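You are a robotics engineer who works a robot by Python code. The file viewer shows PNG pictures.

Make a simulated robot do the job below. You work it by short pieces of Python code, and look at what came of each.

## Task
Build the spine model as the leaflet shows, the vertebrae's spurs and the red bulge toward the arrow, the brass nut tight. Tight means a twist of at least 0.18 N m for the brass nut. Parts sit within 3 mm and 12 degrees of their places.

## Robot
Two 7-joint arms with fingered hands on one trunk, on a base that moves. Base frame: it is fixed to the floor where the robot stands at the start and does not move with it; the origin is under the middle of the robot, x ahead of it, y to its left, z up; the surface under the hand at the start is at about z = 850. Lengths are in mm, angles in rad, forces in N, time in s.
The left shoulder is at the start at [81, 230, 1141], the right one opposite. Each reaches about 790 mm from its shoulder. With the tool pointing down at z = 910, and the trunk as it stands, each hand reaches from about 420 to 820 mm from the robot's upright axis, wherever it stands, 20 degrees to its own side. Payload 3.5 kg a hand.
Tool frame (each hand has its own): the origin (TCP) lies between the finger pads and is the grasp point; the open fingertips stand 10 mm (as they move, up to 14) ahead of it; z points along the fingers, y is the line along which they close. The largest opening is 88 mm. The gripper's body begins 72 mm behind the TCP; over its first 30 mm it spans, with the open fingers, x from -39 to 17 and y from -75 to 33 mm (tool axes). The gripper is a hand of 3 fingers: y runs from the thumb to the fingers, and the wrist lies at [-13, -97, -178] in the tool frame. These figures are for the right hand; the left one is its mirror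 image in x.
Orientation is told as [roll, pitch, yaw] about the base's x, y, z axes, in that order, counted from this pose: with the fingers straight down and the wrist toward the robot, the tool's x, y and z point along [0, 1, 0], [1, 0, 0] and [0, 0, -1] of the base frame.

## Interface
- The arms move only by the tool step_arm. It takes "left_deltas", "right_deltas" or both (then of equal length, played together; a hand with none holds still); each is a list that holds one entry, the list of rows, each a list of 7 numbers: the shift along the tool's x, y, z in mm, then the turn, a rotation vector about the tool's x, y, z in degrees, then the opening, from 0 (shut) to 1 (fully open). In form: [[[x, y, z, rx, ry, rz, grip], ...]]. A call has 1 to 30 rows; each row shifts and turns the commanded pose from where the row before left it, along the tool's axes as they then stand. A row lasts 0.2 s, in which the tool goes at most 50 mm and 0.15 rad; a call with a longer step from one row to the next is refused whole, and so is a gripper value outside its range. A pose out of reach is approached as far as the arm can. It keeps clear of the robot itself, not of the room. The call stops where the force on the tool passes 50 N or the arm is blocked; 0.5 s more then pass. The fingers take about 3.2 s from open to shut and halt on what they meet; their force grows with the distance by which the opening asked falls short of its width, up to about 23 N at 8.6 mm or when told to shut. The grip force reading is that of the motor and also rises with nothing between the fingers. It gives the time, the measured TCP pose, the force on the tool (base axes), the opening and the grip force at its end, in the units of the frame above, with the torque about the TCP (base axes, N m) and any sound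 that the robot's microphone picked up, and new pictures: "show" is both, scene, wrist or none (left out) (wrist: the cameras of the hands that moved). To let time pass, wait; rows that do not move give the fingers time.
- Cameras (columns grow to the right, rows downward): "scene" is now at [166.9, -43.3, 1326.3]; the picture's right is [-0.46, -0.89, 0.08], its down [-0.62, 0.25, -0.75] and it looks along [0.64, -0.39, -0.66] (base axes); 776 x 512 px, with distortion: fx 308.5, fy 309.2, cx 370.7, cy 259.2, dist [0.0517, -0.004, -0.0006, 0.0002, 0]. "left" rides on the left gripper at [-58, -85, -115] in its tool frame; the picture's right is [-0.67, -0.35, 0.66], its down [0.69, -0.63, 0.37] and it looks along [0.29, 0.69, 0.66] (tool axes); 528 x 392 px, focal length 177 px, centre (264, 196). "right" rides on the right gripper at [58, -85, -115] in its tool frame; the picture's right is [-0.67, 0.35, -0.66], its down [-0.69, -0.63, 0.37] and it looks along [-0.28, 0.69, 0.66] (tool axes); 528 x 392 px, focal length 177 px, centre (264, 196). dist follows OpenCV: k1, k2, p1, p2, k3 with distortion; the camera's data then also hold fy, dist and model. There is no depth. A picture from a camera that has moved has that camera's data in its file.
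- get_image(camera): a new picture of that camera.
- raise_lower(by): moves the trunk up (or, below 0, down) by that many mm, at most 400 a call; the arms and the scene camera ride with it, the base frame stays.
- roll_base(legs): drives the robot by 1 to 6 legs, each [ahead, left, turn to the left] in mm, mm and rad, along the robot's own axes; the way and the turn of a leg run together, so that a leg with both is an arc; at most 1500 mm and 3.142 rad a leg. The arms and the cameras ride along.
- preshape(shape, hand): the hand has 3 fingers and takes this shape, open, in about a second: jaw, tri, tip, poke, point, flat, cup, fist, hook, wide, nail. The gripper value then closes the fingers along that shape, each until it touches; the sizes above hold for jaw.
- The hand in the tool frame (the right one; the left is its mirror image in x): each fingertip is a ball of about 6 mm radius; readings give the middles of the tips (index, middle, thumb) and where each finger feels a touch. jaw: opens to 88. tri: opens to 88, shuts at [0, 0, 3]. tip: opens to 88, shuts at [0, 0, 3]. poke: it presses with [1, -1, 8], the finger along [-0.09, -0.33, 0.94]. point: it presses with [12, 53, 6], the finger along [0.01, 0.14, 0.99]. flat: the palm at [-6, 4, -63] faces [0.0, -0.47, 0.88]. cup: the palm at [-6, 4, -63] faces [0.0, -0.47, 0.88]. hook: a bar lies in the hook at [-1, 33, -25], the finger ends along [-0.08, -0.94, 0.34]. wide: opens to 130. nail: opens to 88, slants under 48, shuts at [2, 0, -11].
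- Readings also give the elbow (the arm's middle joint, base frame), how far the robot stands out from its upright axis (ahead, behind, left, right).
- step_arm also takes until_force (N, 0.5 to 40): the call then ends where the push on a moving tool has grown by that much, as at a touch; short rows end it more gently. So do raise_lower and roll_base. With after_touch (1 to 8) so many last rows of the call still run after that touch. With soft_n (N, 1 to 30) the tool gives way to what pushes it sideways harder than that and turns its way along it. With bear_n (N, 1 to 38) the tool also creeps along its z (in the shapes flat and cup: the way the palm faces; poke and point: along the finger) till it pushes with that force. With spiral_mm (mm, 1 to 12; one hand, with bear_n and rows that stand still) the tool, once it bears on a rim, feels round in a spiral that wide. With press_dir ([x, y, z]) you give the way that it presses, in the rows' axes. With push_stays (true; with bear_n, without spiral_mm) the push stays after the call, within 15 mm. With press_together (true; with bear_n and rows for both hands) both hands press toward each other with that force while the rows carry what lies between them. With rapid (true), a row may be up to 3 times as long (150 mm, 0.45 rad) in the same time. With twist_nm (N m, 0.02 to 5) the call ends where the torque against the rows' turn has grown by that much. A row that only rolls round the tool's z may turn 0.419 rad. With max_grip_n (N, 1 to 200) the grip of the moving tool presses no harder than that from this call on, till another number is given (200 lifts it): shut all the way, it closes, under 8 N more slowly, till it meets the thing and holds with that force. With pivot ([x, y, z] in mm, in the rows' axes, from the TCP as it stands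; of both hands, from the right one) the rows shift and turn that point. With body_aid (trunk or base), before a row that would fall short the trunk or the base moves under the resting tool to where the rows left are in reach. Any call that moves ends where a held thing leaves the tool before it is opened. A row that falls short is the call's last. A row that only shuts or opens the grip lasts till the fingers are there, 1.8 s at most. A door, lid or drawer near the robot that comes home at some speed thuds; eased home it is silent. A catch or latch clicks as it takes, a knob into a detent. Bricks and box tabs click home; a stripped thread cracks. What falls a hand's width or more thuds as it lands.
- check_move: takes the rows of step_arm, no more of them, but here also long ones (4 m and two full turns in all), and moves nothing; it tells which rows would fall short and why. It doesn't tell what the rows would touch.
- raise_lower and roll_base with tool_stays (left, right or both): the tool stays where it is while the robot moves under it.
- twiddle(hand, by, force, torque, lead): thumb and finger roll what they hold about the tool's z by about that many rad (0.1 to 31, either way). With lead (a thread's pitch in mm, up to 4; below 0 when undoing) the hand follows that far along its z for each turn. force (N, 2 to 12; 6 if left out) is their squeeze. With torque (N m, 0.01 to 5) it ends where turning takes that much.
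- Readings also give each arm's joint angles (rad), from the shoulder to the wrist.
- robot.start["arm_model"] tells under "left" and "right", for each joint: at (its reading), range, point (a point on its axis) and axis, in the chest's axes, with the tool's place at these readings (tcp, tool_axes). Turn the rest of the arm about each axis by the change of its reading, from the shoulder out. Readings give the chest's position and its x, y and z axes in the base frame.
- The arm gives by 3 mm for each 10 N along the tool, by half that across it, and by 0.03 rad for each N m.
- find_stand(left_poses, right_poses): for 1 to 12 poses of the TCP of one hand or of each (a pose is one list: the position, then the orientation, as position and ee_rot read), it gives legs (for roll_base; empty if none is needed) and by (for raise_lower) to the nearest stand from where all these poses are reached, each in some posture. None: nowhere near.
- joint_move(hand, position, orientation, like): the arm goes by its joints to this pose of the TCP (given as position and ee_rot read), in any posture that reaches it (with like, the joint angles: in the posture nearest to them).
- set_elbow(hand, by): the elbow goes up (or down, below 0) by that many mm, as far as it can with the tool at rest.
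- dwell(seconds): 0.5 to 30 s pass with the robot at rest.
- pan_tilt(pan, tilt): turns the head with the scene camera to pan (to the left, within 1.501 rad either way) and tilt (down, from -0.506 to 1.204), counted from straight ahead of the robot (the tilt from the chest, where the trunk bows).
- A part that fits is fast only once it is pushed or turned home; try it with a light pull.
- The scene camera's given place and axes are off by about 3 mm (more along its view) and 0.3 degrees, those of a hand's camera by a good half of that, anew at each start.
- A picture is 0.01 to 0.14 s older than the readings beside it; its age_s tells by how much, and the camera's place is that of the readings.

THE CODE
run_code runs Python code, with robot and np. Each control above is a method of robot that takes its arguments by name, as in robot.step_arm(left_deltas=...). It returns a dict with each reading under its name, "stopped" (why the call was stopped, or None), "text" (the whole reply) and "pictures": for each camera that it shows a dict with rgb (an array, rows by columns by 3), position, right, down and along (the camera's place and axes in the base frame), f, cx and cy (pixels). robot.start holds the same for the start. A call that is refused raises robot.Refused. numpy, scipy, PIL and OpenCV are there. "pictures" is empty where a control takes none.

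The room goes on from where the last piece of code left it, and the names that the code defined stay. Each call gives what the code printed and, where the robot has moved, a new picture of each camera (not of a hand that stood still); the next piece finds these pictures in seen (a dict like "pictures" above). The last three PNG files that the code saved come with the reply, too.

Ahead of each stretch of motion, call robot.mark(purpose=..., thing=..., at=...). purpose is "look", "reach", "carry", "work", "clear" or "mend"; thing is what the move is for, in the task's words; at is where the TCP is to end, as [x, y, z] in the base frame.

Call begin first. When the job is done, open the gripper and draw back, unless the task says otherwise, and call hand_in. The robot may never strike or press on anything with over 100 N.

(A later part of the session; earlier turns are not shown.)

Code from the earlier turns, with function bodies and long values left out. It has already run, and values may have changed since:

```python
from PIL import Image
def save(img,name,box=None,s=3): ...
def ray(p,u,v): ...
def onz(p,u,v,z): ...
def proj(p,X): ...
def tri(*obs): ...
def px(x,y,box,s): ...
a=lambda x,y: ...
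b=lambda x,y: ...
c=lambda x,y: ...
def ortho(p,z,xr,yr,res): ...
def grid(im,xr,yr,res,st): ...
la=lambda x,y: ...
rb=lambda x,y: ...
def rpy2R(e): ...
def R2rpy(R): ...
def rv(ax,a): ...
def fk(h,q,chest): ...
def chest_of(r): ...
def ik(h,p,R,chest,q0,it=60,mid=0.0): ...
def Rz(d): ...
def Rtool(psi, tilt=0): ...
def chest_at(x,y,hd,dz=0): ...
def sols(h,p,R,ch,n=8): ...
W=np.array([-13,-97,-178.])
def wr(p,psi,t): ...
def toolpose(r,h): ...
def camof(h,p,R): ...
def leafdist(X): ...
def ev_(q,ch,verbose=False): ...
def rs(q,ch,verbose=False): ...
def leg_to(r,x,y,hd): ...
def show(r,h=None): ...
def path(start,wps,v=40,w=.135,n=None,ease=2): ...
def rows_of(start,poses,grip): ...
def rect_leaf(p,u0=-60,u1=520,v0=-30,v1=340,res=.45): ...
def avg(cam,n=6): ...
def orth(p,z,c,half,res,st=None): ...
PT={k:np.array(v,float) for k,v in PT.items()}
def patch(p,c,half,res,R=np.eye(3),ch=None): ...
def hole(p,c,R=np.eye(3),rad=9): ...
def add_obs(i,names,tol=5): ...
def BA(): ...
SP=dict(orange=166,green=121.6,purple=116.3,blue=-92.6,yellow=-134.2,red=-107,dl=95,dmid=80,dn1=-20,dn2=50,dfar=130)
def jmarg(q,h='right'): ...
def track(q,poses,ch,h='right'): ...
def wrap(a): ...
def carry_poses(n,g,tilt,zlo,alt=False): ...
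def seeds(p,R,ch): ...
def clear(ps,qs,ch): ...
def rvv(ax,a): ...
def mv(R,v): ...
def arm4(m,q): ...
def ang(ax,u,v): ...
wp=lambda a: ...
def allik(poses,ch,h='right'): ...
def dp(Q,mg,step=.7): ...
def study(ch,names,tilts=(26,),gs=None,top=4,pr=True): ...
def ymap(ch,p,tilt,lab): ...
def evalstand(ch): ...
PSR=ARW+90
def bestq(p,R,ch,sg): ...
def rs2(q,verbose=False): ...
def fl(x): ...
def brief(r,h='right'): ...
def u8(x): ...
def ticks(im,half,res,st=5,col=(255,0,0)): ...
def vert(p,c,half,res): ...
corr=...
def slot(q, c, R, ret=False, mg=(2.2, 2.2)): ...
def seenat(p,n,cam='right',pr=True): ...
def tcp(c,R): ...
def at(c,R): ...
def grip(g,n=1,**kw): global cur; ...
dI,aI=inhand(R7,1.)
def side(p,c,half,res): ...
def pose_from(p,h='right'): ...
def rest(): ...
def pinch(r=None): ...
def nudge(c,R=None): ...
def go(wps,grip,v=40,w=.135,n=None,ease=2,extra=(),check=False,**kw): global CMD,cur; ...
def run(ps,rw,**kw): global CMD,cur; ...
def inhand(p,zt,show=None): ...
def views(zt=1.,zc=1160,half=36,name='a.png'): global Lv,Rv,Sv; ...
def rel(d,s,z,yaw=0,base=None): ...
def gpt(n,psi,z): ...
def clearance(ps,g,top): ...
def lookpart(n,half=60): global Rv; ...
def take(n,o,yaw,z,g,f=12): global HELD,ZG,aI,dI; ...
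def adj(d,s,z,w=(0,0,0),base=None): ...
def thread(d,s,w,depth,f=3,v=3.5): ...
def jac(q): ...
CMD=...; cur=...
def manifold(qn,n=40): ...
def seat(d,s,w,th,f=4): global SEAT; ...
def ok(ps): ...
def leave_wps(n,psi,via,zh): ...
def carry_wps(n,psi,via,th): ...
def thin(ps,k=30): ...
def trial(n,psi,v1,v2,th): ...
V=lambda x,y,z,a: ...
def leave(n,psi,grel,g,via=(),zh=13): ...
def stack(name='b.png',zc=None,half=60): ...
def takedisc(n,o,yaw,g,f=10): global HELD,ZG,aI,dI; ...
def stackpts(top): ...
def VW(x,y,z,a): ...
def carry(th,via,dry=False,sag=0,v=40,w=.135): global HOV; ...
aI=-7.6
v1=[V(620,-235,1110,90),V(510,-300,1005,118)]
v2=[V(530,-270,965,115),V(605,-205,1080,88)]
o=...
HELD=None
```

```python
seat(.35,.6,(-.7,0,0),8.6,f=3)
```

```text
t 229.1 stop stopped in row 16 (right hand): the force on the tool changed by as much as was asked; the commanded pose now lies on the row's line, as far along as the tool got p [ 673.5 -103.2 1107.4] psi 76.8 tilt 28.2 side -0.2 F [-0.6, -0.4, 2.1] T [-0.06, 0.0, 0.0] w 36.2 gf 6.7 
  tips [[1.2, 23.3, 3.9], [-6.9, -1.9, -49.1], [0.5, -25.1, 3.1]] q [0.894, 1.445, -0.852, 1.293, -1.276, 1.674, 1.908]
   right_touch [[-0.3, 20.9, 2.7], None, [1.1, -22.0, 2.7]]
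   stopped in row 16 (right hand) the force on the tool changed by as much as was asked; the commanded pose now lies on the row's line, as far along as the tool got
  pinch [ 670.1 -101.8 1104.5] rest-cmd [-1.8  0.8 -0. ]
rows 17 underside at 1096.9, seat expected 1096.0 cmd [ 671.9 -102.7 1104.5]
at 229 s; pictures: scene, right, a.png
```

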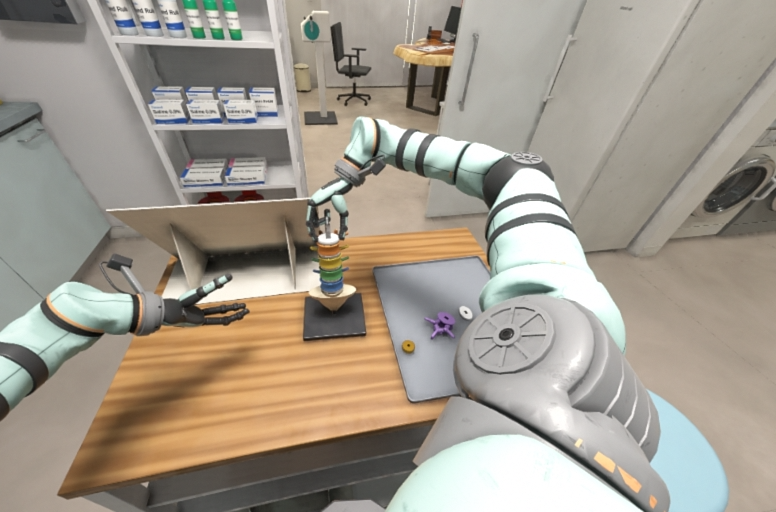

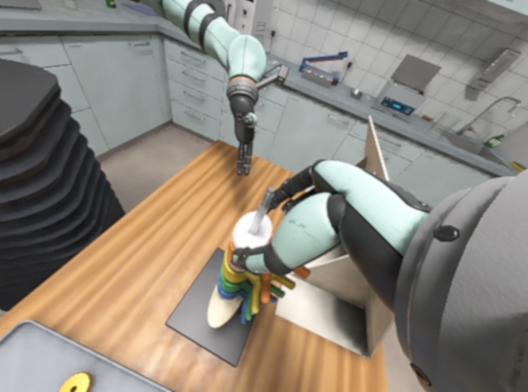

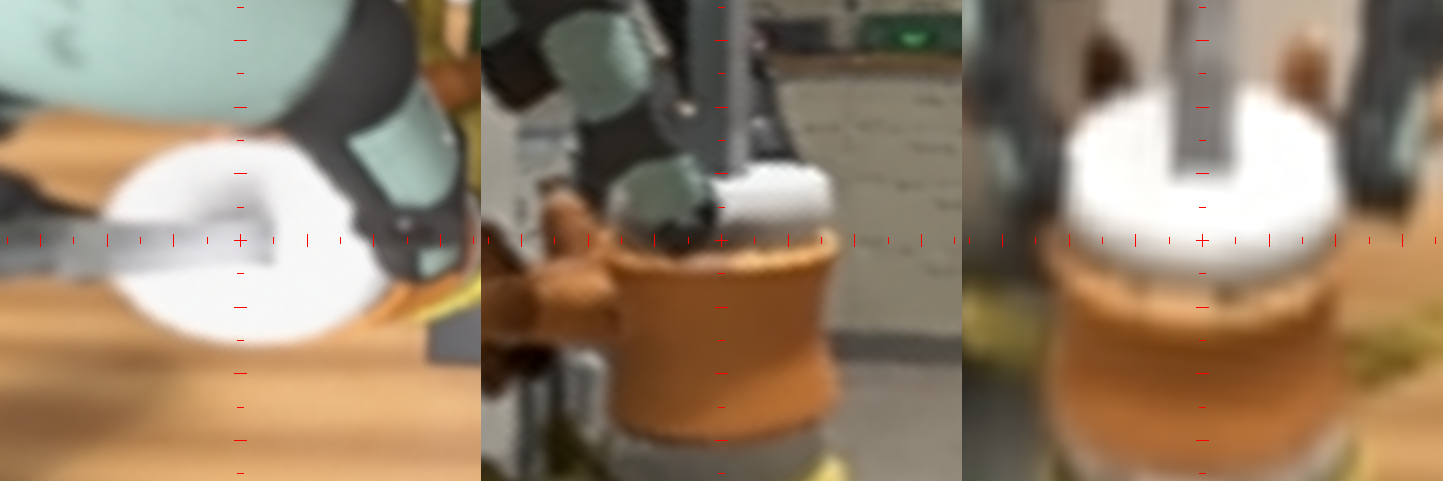

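```python
SEAT=1105.; DO=1.5; SP['purple']=116.4
v1=[V(625,-225,1125,90),V(545,-310,1040,140)]
v2=[V(545,-315,1020,150),V(590,-215,1150,95)]
trial('purple',206.4,v1,v2,25.8)
print(min(int(np.linalg.norm((p+R@W)-stackpts(SEAT),axis=1).min()) for p,R in path(CMD,leave_wps('purple',206.4,v1,13))))
if leave('purple',206.4,.56,.63,via=v1):
    o=lookpart('purple')
```

```text
purple 8 19 every row is in reach rod 19 leaflet 101
114
23 every row is in reach rod 17 leaflet 89
t 230.6 stop None p [ 673.3 -103.3 1107.1] psi 76.8 tilt 28.2 side -0.2 F [0.0, 0.2, -0.3] T [0.01, -0.01, -0.01] w 50.0 gf 0.1 
  tips [[0.3, 31.3, 4.2], [-6.1, -3.4, -40.2], [0.2, -31.3, 3.0]] q [0.894, 1.445, -0.852, 1.295, -1.276, 1.674, 1.908]
   left_mean force [0.06, 0.15, 0.14]
   right_mean force [0.16, 0.06, 0.53]
t 235.8 stop None p [ 548.4 -352.1  895. ] psi -153.4 tilt 27.7 side 0.1 F [0.6, 0.0, 0.0] T [-0.01, -0.01, 0.02] w 56.1 gf 0.1 
  tips [[-0.4, 32.5, 4.0], [-6.1, -3.4, -40.2], [0.2, -34.1, 2.6]] q [0.66, 1.517, -1.367, 1.752, -2.424, 1.941, 0.035]
  pinch [ 548.4 -353.4  893.1] rest-cmd [-2.3  0.7  0. ]
purple off [-0.07 -0.47  0.  ] yaw 116.0 [5.6 9.7] 2.7
at 236 s; pictures: scene, right, a.png
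```

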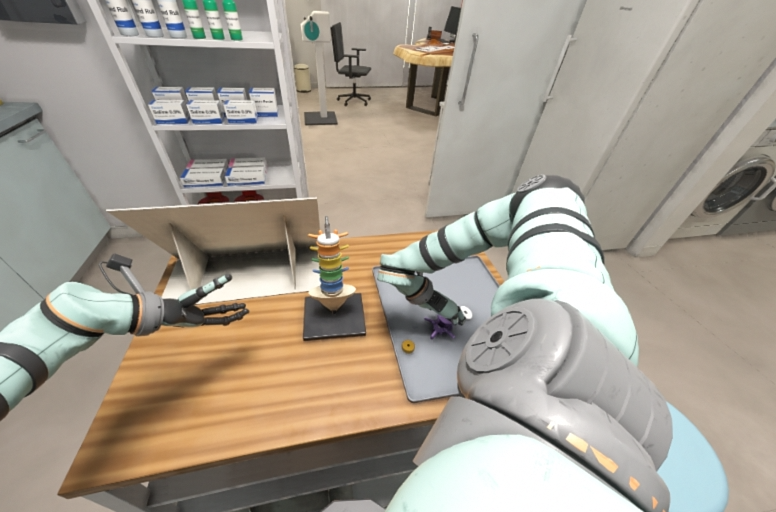

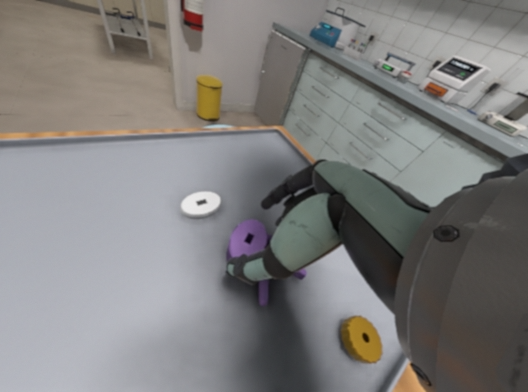

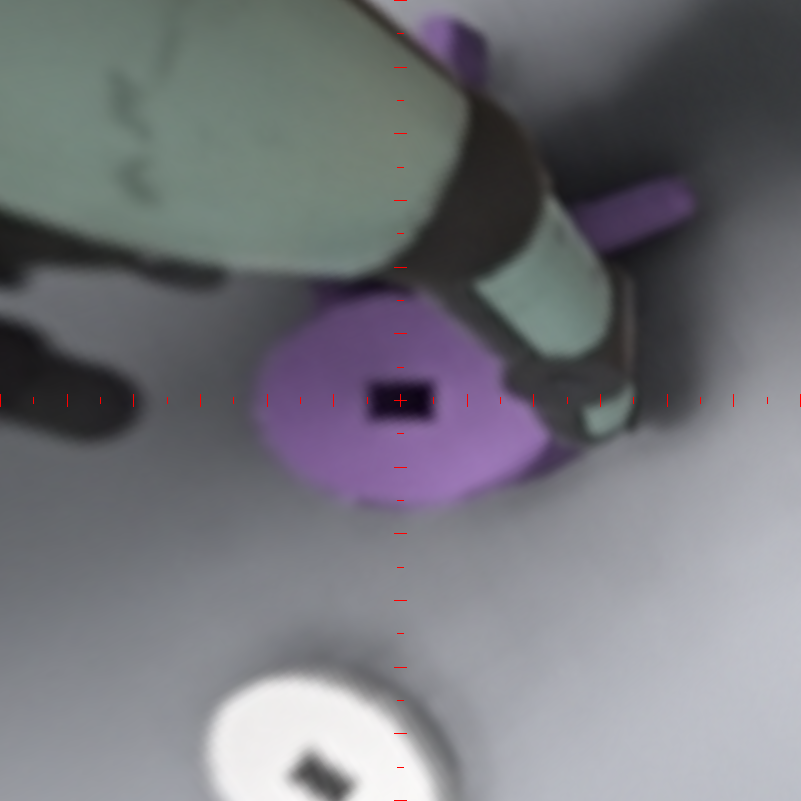

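```python
seenat(Rv,'dmid'); RN=Rv
HELD=None
take('purple',o,116.2,876.3,.63)
if 35<cur['right_grip_width']<44 and abs(dI[0])<4.5 and abs(aI)<6 and cur['right_grip_force']>7:
    RODC=np.array([671.8,-103.]); aI-=.8; carry(25.8,v2,sag=2.8)
```

```text
dmid off [-0.04 -0.91  0.  ] yaw 81.1 [ 5.5 10. ] 4.6
t 236.9 stop None p [ 548.9 -352.1  878.2] psi -153.8 tilt 28.0 side -0.3 F [-0.4, -0.3, 0.0] T [0.01, 0.0, -0.02] w 56.1 gf 0.0 
  tips [[-0.4, 32.5, 4.0], [-6.1, -3.4, -40.2], [0.2, -34.1, 2.6]] q [0.641, 1.471, -1.367, 1.7, -2.428, 1.913, 0.054]
  pinch [ 550.7 -354.   875.6] rest-cmd [-2.3  1.3 -0.6]
t 238.4 stop None p [ 548.9 -352.1  878.2] psi -153.8 tilt 28.0 side -0.3 F [-0.4, 0.0, -0.7] T [0.0, -0.04, 0.0] w 37.2 gf 12.0 
  tips [[0.7, 22.9, 2.9], [-6.9, -2.8, -43.7], [0.0, -24.9, 1.8]] q [0.641, 1.471, -1.367, 1.7, -2.428, 1.913, 0.054]
   left_mean force [-0.31, 0.04, 0.08]
   right_mean force [0.06, -0.2, 0.25]
   right_touch [[0.4, 21.8, 3.1], None, [-1.5, -20.6, 2.5]]
top above pinch 4.5
in hand [2.21 0.7  4.46] yaw 0.5 [5.8 9.8] 2.1
22 every row is in reach rod 34 leaflet 150 109
t 243.3 stop None p [ 668.4 -104.1 1187.5] psi 75.1 tilt 25.7 side 0.1 F [-0.2, 1.1, -0.1] T [0.0, 0.0, 0.0] w 36.4 gf 12.3 
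  tips [[0.7, 22.9, 2.9], [-7.1, -1.8, -49.4], [-1.8, -25.8, 1.6]] q [1.0, 1.531, -0.789, 1.347, -1.319, 1.765, 2.004]
   right_touch [[-0.6, 20.4, 3.2], None, [-1.1, -22.2, 2.6]]
  pinch [ 666.7 -103.8 1184. ] rest-cmd [-2.8 -0.7 -0.3]
in hand [ 3.05 -0.12  4.46] yaw 0.1 [5.7 9.9] 3.6
slide: every row is in reach
at 243 s; pictures: scene, right, a.png
```

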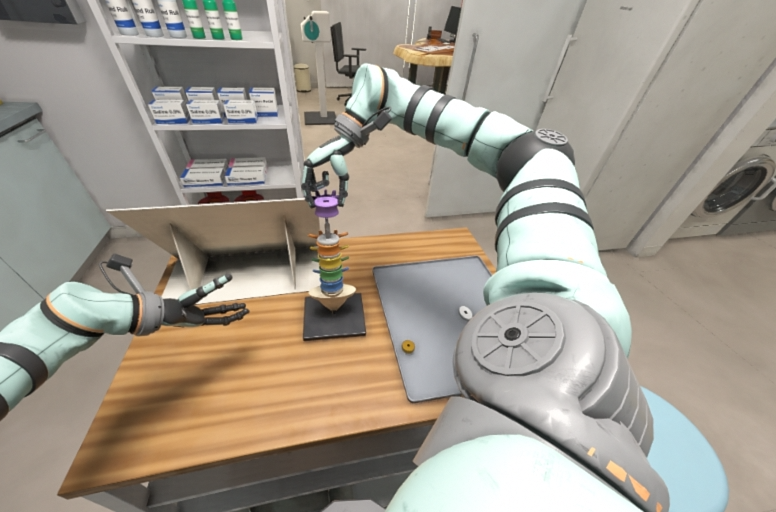

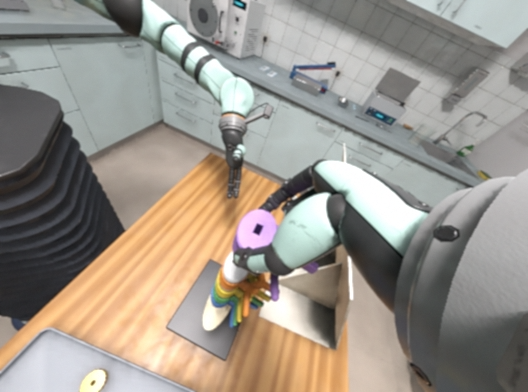

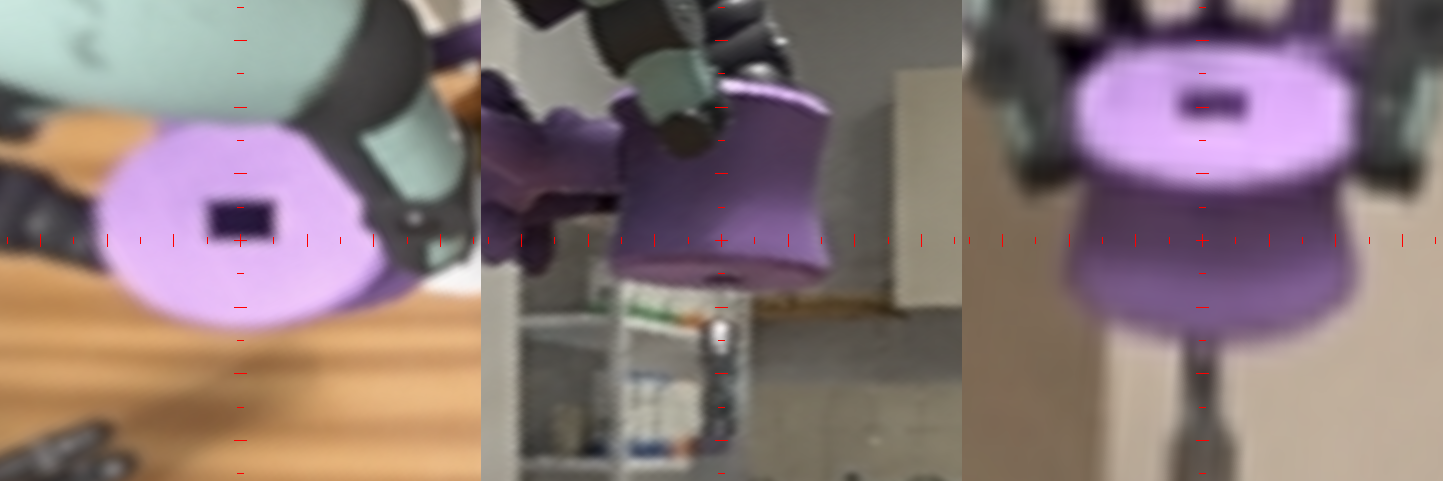

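```python
seat(-.35,1.4,(-.5,0,0),25.8)
```

```text
t 247.5 stop stopped in row 16 (right hand): the force on the tool changed by as much as was asked; the commanded pose now lies on the row's line, as far along as the tool got p [ 670.5 -103.4 1131.2] psi 74.9 tilt 25.3 side -0.5 F [0.6, -0.9, 1.2] T [0.02, 0.02, 0.0] w 36.5 gf 12.1 
  tips [[0.7, 22.9, 2.9], [-7.1, -1.8, -49.4], [-0.3, -24.9, 2.7]] q [0.916, 1.511, -0.846, 1.379, -1.257, 1.614, 1.988]
   right_touch [[-0.6, 21.4, 2.7], None, [-1.1, -22.2, 2.0]]
   stopped in row 16 (right hand) the force on the tool changed by as much as was asked; the commanded pose now lies on the row's line, as far along as the tool got
  pinch [ 668.2 -103.2 1127. ] rest-cmd [-1.4 -1.3 -0. ]
rows 17 underside at 1105.7, seat expected 1105.0 cmd [ 669.5 -101.9 1127. ]
at 248 s; pictures: scene, right, a.png
```

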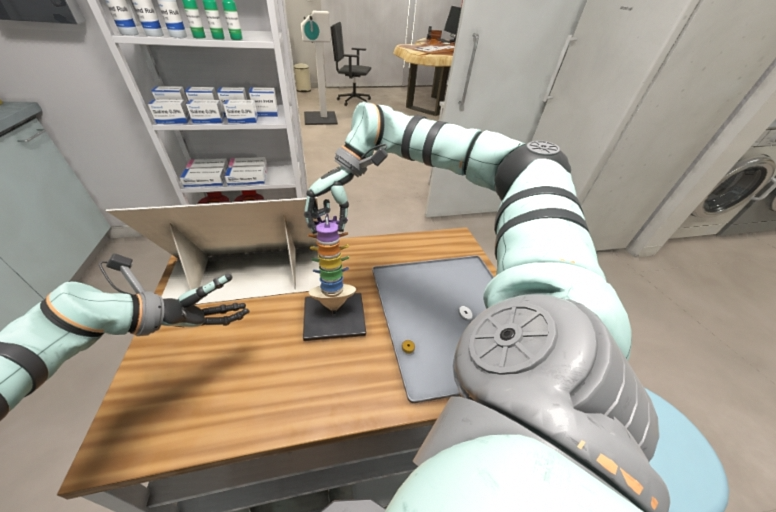

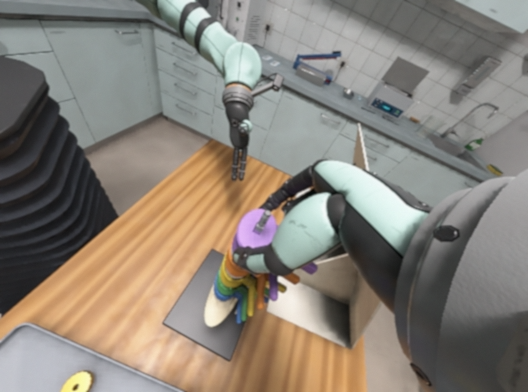

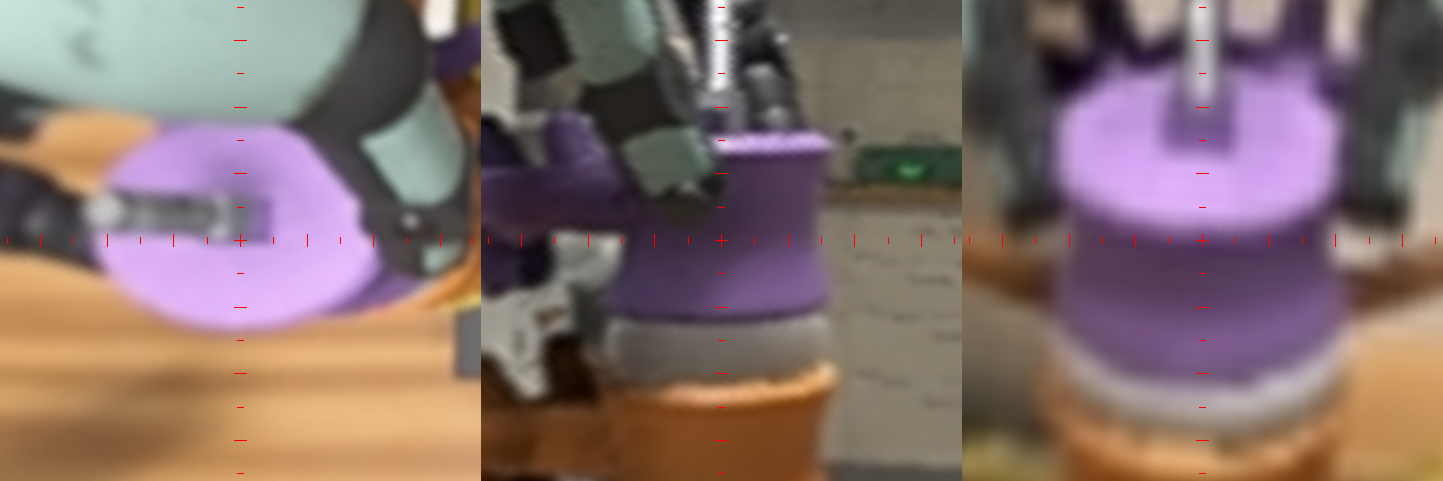

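```python
SEAT=1131.3; DO=1.3; SP['dmid']=81.
v1=[V(625,-235,1135,92),V(555,-345,1020,140)]
v2=[V(560,-340,1000,135),V(600,-215,1130,92)]
trial('dmid',171,v1,v2,8.6)
if leave('dmid',171,.58,.53,via=v1,zh=15):
    o=lookpart('dmid')
```

```text
dmid 7 17 every row is in reach rod 22 leaflet 107
19 every row is in reach rod 22 leaflet 111
t 249.0 stop None p [ 670.4 -103.3 1130.8] psi 74.9 tilt 25.3 side -0.5 F [0.2, -0.1, 0.0] T [0.01, 0.0, 0.01] w 50.6 gf 0.1 
  tips [[-0.5, 31.2, 2.9], [-7.2, -3.1, -40.1], [-0.1, -32.6, 2.2]] q [0.915, 1.511, -0.846, 1.381, -1.257, 1.613, 1.988]
   left_mean force [-0.08, -0.16, 0.01]
   right_mean force [0.4, -0.18, 0.69]
t 253.4 stop None p [ 555.5 -418.8  880.2] psi 171.1 tilt 27.8 side 0.4 F [0.4, -0.2, 0.6] T [-0.03, -0.02, 0.03] w 46.0 gf 0.0 
  tips [[-0.6, 28.6, 3.5], [-8.3, -3.0, -38.8], [-0.5, -30.0, 3.0]] q [0.609, 1.429, -1.344, 1.171, -2.023, 1.946, -0.026]
  pinch [ 554.9 -421.6  876.7] rest-cmd [-3.  -0.1 -1.3]
dmid off [-0.33 -1.3   0.  ] yaw 81.1 [ 5.7 10. ] 4.0
at 253 s; pictures: scene, right, a.png
```

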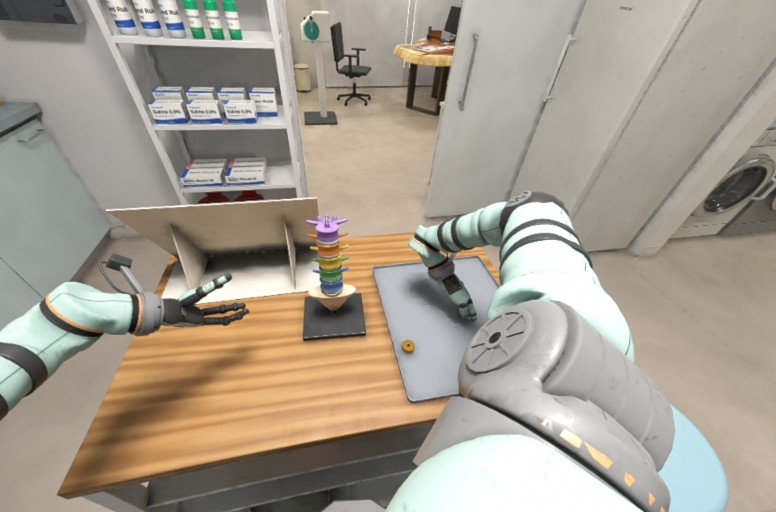

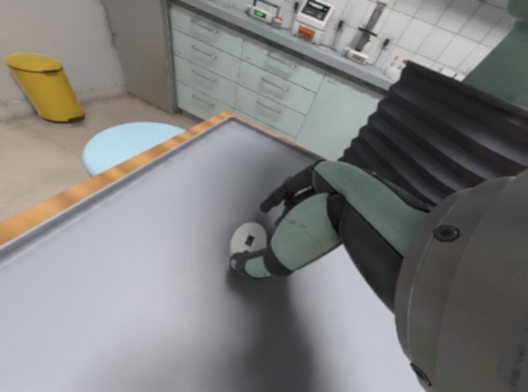

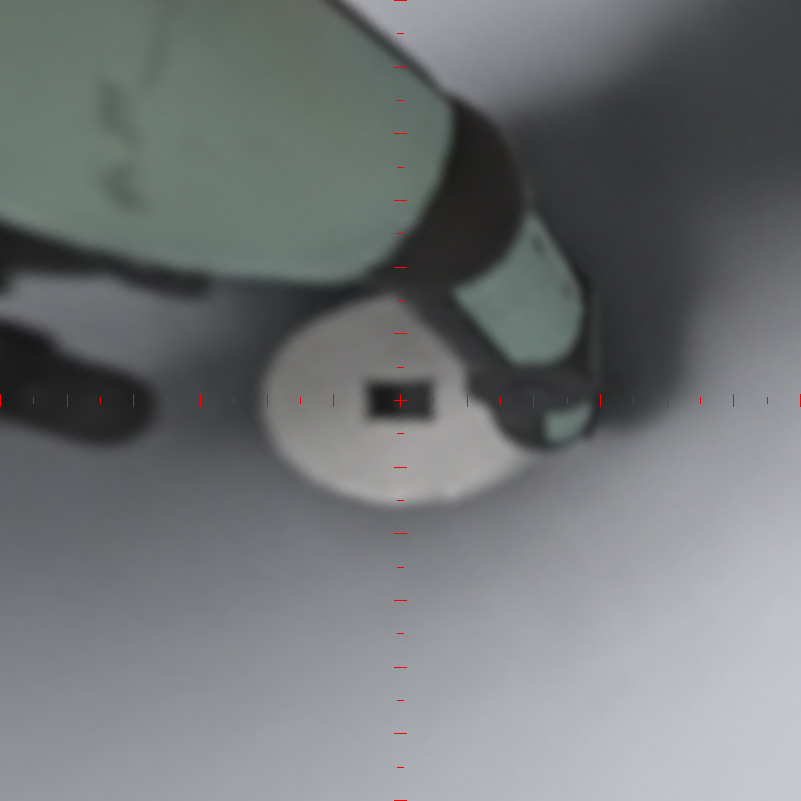

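```python
HELD=None
takedisc('dmid',o-[.6,0,0],81.1,.53)
if HELD=='white disc' and 33<cur['right_grip_width']<39.5 and abs(dI[0])<4.5 and abs(aI)<6:
    RODC=np.array([671.8,-102.8]); carry(8.6,v2)
```

```text
t 255.5 stop stopped in row 8 (right hand): the force on the tool changed by as much as was asked; the commanded pose now lies on the row's line, as far along as the tool got p [ 559.  -420.4  864.9] psi 171.0 tilt 27.9 side -0.1 F [0.0, -0.4, -0.1] T [0.03, -0.03, 0.03] w 45.6 gf 0.0 
  tips [[-0.6, 28.6, 3.5], [-8.3, -3.0, -38.8], [-0.9, -30.0, 1.6]] q [0.599, 1.384, -1.344, 1.108, -2.023, 1.92, -0.031]
   stopped in row 8 (right hand) the force on the tool changed by as much as was asked; the commanded pose now lies on the row's line, as far along as the tool got
  pinch [ 557.4 -423.   862.8] rest-cmd [-2.5 -0.4 -0. ]
t 256.6 stop None p [ 559.  -420.3  865. ] psi 171.0 tilt 27.9 side -0.1 F [0.0, -1.4, 0.8] T [-0.01, 0.0, -0.01] w 36.6 gf 10.2 
  tips [[0.2, 23.3, 3.1], [-8.1, -3.1, -43.3], [-0.2, -25.3, 1.7]] q [0.599, 1.384, -1.344, 1.108, -2.023, 1.92, -0.031]
   left_mean force [0.01, 0.14, 0.13]
   right_mean force [0.03, 0.04, 0.04]
   right_touch [[-1.2, 20.7, 3.5], None, [-1.3, -20.6, 2.4]]
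in hand [3.12 0.51 1.  ] yaw -0.8 [5.8 9.8] 3.7
18 every row is in reach rod 22 leaflet 136 190
t 260.9 stop None p [ 667.2 -104.1 1173.3] psi 75.6 tilt 28.0 side -0.1 F [0.0, 0.6, -0.6] T [-0.01, -0.02, -0.01] w 35.6 gf 10.1 
  tips [[0.2, 23.3, 3.1], [-8.1, -2.0, -48.4], [-0.2, -25.3, 1.7]] q [0.997, 1.513, -0.833, 1.325, -1.292, 1.768, 1.977]
   right_touch [[-1.2, 21.2, 3.0], None, [-1.0, -20.6, 2.3]]
  pinch [ 667.6 -103.3 1170.5] rest-cmd [-1.1 -0.7 -0.1]
in hand [3.13 0.19 1.  ] yaw 1.5 [ 5.9 10.2] 15.9
slide: every row is in reach
at 261 s; pictures: scene, right, a.png
```

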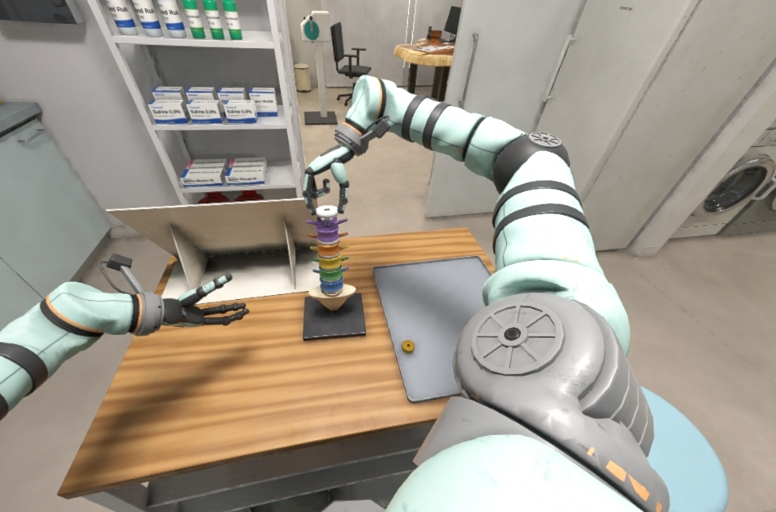

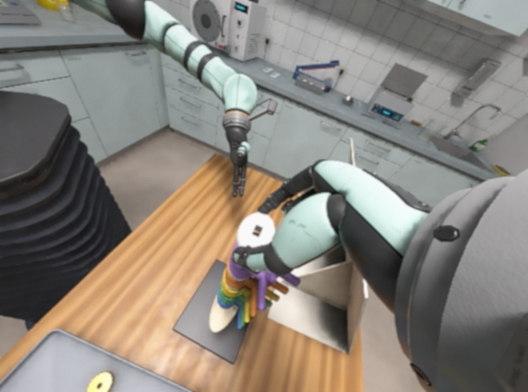

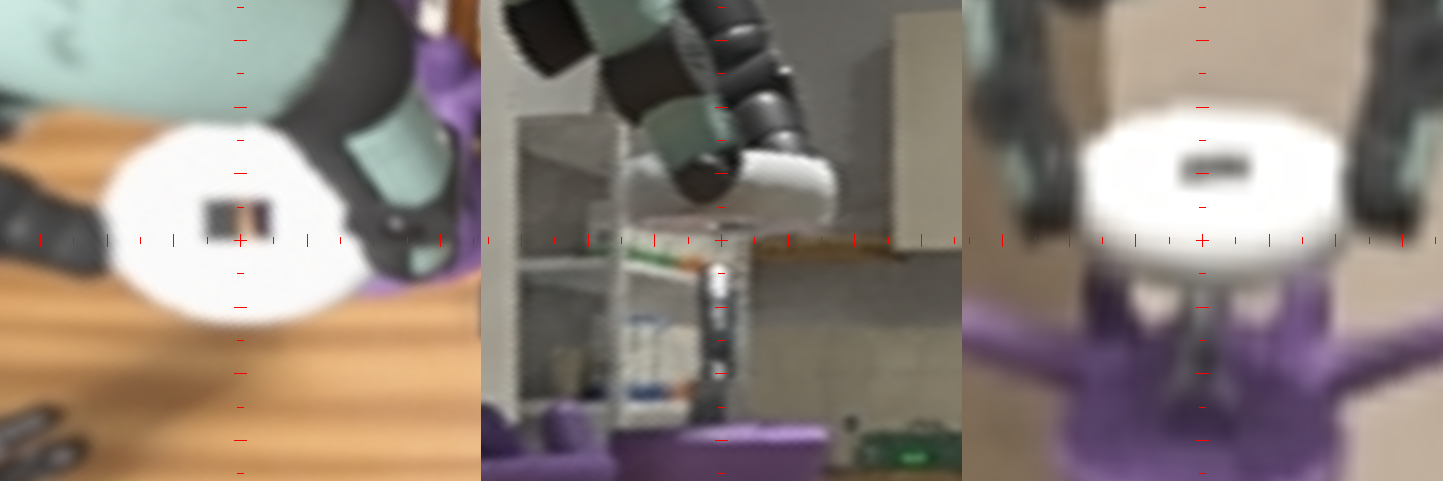

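```python
seat(1.2,1.6,(0,0,0),8.6,f=3)
```

```text
t 264.1 stop stopped in row 14 (right hand): the force on the tool changed by as much as was asked; the commanded pose now lies on the row's line, as far along as the tool got p [ 669.8 -102.6 1142.1] psi 75.5 tilt 27.9 side -0.1 F [-0.3, -0.5, 2.4] T [0.02, -0.02, 0.01] w 35.8 gf 9.7 
  tips [[0.2, 23.3, 3.1], [-8.1, -2.0, -48.4], [0.3, -24.6, 2.0]] q [0.942, 1.489, -0.838, 1.325, -1.274, 1.703, 1.962]
   right_touch [[-0.7, 19.7, 3.7], None, [0.5, -20.9, 2.7]]
   stopped in row 14 (right hand) the force on the tool changed by as much as was asked; the commanded pose now lies on the row's line, as far along as the tool got
  pinch [ 667.8 -101.4 1139.6] rest-cmd [-2.4 -0.1 -0. ]
rows 14 underside at 1132.0, seat expected 1131.3 cmd [ 670.2 -101.3 1139.6]
at 264 s; pictures: scene, right, a.png
```

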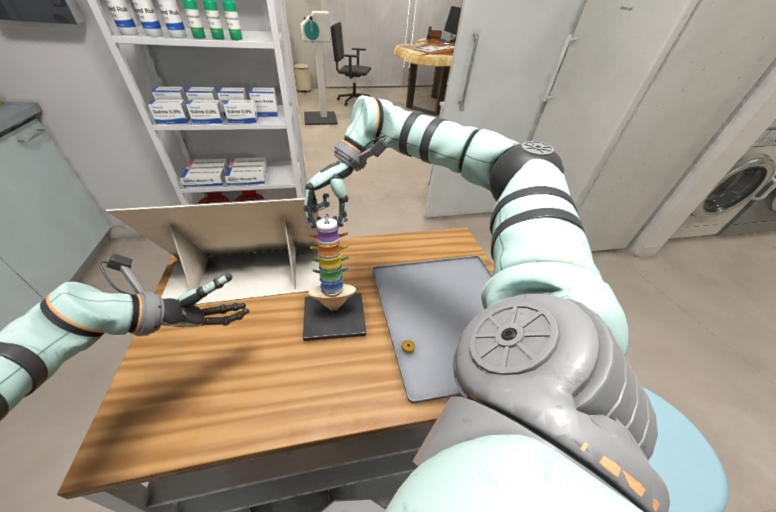

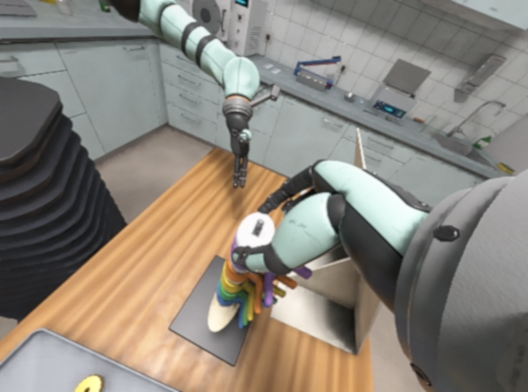

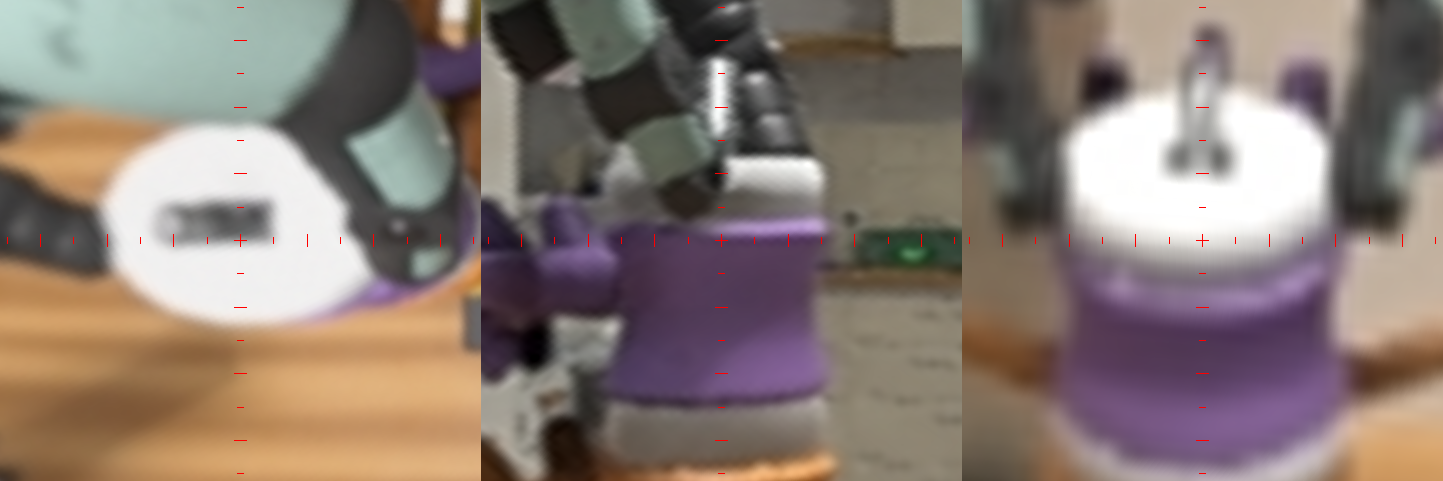

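```python
SEAT=1141.; DO=0.
v1=[at([625,-215,1130],Rtool(95,18)),at([545,-238,1000],Rtool(125,5))]
TILT=0; SP['nut']=50.
trial('nut',140,v1,[V(570,-205,1080,125)],15)
if leave('nut',140,.55,.38,via=v1,zh=13):
    Rv=avg('right',6); q=corr('right',Rv); c_=hole(q,PT['nut']); print(c_)
    Image.fromarray(ticks(patch(q,PT['nut'],40,.1,Rz(50))[0],40,.1)).save('a.png'); stack(zc=1060,half=120)
```

```text
nut 6 15 every row is in reach rod 31 leaflet 119
15 every row is in reach rod 27 leaflet 116
t 265.4 stop None p [ 670.  -102.7 1141.8] psi 75.6 tilt 27.9 side -0.1 F [-0.1, 0.3, -0.3] T [0.0, -0.01, -0.02] w 48.0 gf 0.0 
  tips [[-0.1, 29.5, 2.5], [-8.4, -2.4, -40.3], [0.6, -30.8, 1.9]] q [0.941, 1.489, -0.838, 1.325, -1.274, 1.703, 1.962]
   left_mean force [-0.05, 0.2, -0.04]
   right_mean force [-0.04, -0.26, 0.79]
t 268.9 stop None p [ 518.3 -235.1  883.5] psi 139.9 tilt -0.2 side 0.1 F [-0.2, -0.4, 0.1] T [0.01, 0.0, 0.01] w 33.1 gf 0.1 
  tips [[0.5, 23.1, 4.5], [-7.1, -3.5, -39.7], [0.5, -23.0, 3.0]] q [0.394, 1.604, -1.093, 1.677, -1.227, 1.278, 0.585]
  pinch [ 516.8 -235.6  880.2] rest-cmd [-4.  -0.7 -2. ]
[ 519.71824369 -236.03276498  869.15890611]
at 269 s; pictures: scene, right, a.png, b.png
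```

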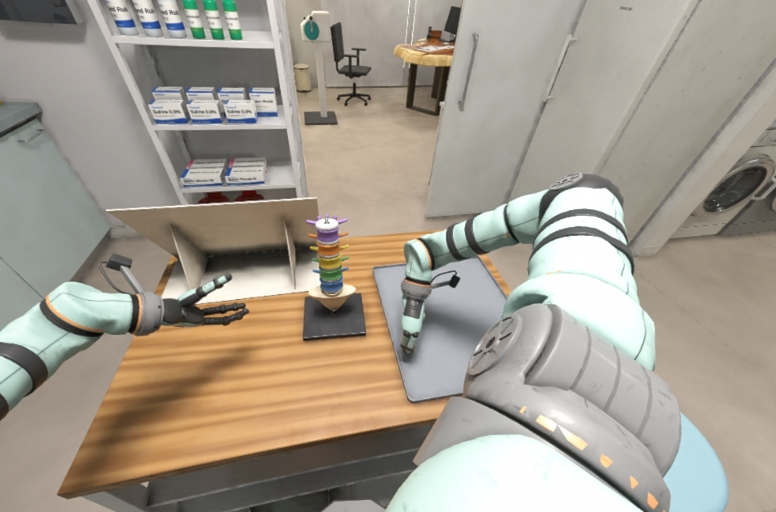

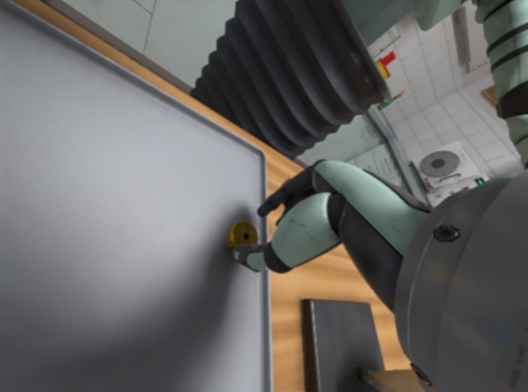

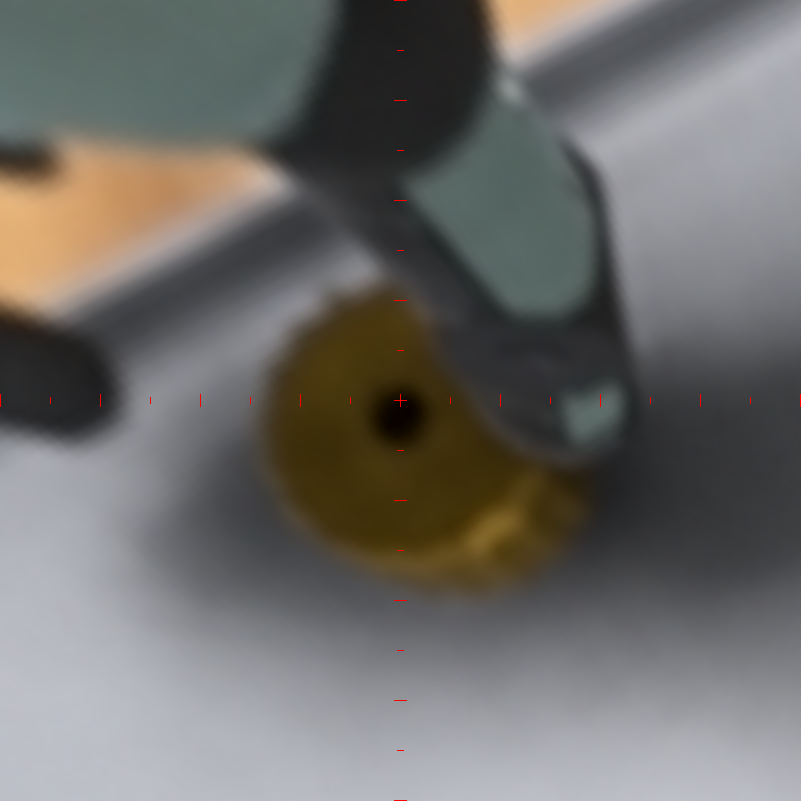

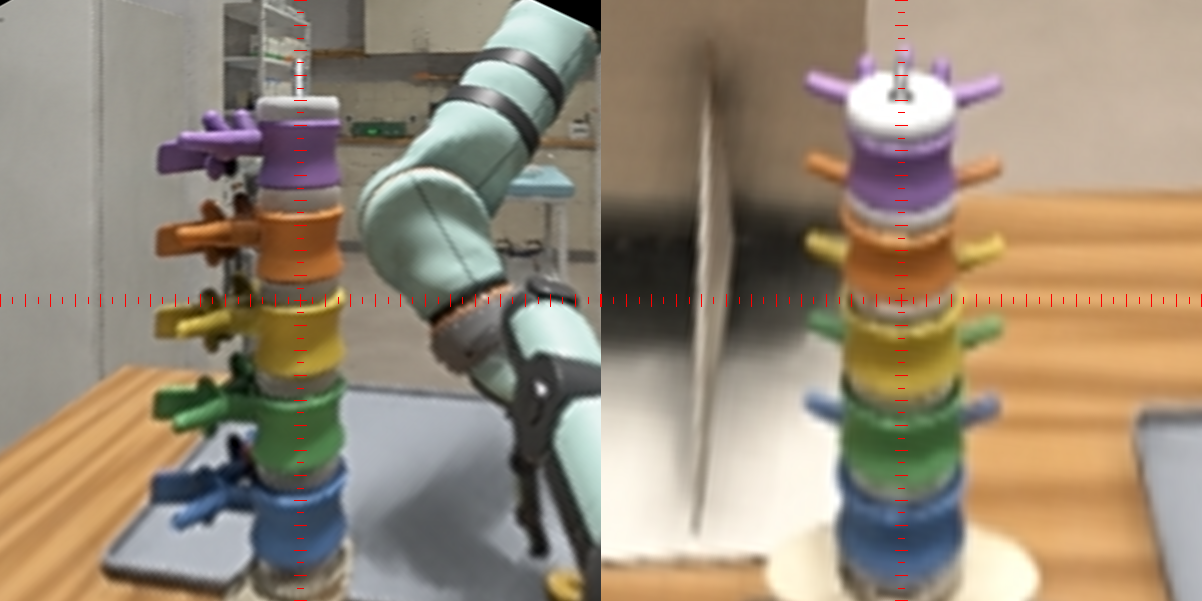

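```python
PP=np.array([0,0,3.5]); PT['nut']=c_; Rg=Rtool(140,0)
cn=c_+[-.5,0,0]
go([nudge([cn[0],cn[1],876],Rg),nudge([cn[0],cn[1],864.3],Rg)],.38,v=8,ease=1)
def nuthand(name='a.png',zt=None):
    global Rv
    Rv=avg('right',6); q=corr('right',Rv); P_,R=pose_from(Rv); F=R@Rtool(90,0).T; c0=P_+R@PP; zt=869.2-c0[2] if zt is None else zt
    h_=hole(q,c0+F[:,2]*zt,F,rad=6); d=F.T@(h_-c0); print('nut in hand',d.round(2))
    Image.fromarray(ticks(patch(q,c0+F[:,2]*zt,40,.1,F)[0]*1.5,40,.1)).save(name); return d
d=nuthand()
if np.hypot(d[0],d[1])<1.5 and abs(d[0])<1:
    grip(0.,max_grip_n=9); dI=nuthand(); ZG=dI[2]; HELD='brass nut'
```

```text
t 270.1 stop None p [ 520.2 -235.9  868.4] psi 139.7 tilt -0.2 side 0.1 F [0.1, 0.4, -0.8] T [0.04, 0.0, -0.03] w 33.1 gf 0.1 
  tips [[0.5, 23.1, 4.5], [-7.1, -3.5, -39.7], [0.5, -23.0, 3.0]] q [0.393, 1.559, -1.103, 1.628, -1.241, 1.274, 0.574]
  pinch [ 519.8 -234.7  865.5] rest-cmd [-3.4  0.6 -0.8]
nut in hand [0.17 0.18 3.73]
t 271.2 stop None p [ 520.7 -236.1  868.5] psi 139.7 tilt -0.2 side 0.1 F [-0.6, 1.2, -0.4] T [0.01, 0.0, 0.04] w 26.4 gf 9.5 
  tips [[1.0, 18.4, 3.3], [-7.0, -3.3, -44.1], [-0.2, -18.8, 2.3]] q [0.394, 1.559, -1.103, 1.627, -1.241, 1.274, 0.572]
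   left_mean force [-0.15, 0.14, 0.21]
   right_mean force [-0.09, 0.22, 0.11]
   right_touch [[-0.5, 14.7, 3.1], None, [0.6, -15.3, 2.5]]
nut in hand [0.46 0.86 3.66]
at 271 s; pictures: scene, right, a.png
```

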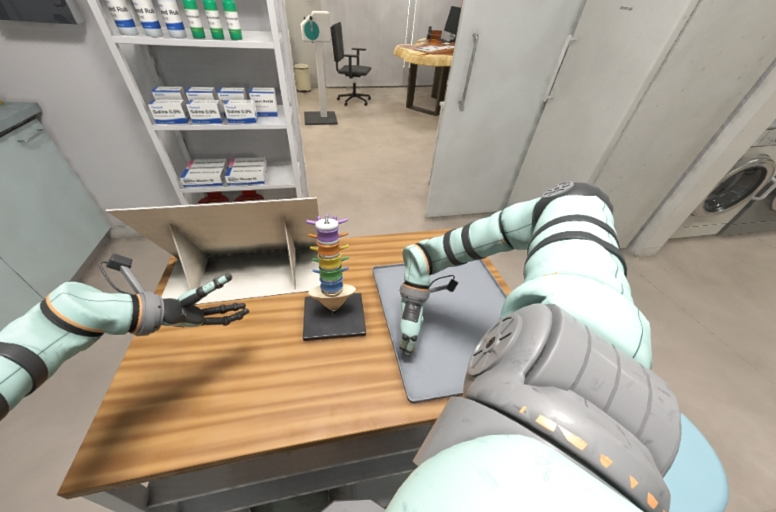

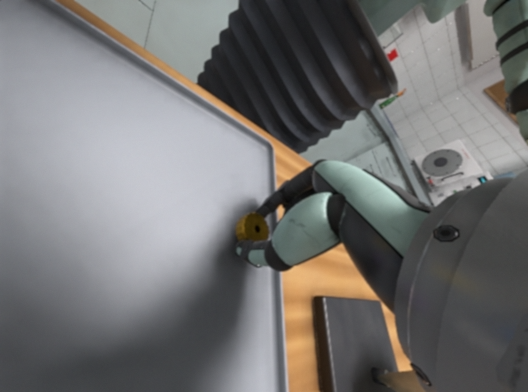

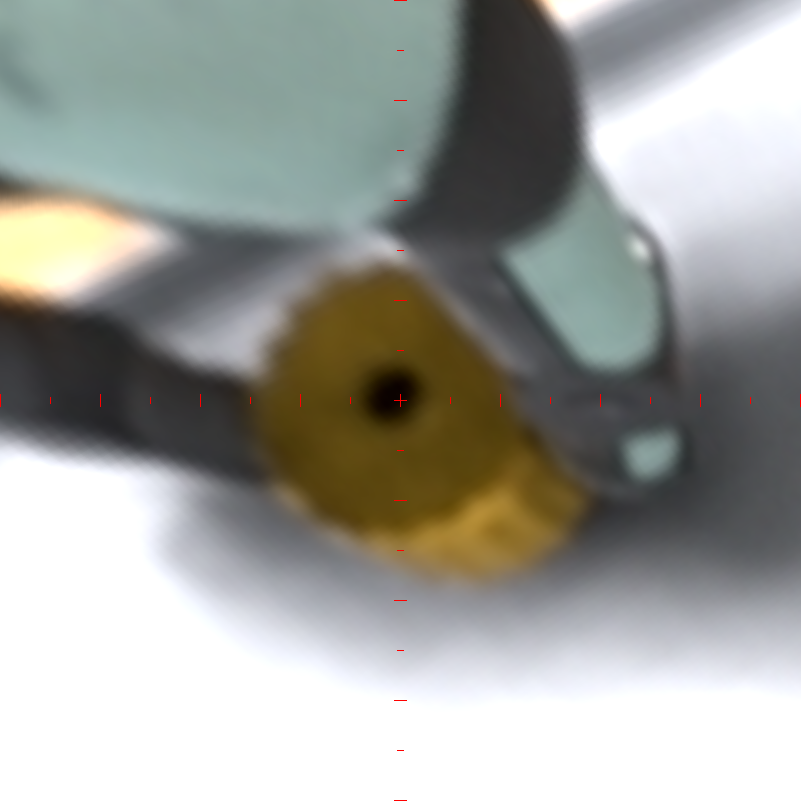

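```python
aI=PSR-110; RODC=np.array([672.6,-102.4]); ZT=1155.5
carry(15,[V(565,-205,1060,125)])
```

```text
13 every row is in reach rod 31 leaflet 143 160
t 274.3 stop None p [ 670.  -105.5 1177.6] psi 110.1 tilt 0.1 side 0.0 F [-0.4, 0.2, -1.6] T [0.02, 0.03, 0.01] w 25.9 gf 8.9 
  tips [[-0.4, 18.4, 2.8], [-6.3, -1.6, -48.1], [-0.2, -18.8, 2.3]] q [1.031, 1.522, -0.78, 1.44, -1.463, 1.836, 1.344]
   right_touch [[-1.0, 15.1, 3.0], None, [1.1, -15.5, 2.3]]
  pinch [ 669.9 -104.6 1173.7] rest-cmd [-2.6 -1.2 -0.2]
in hand [1.21 1.21 3.66] yaw 25.7 [4.6 5.9] 5.6
slide: every row is in reach
at 274 s; pictures: scene, right, a.png
```

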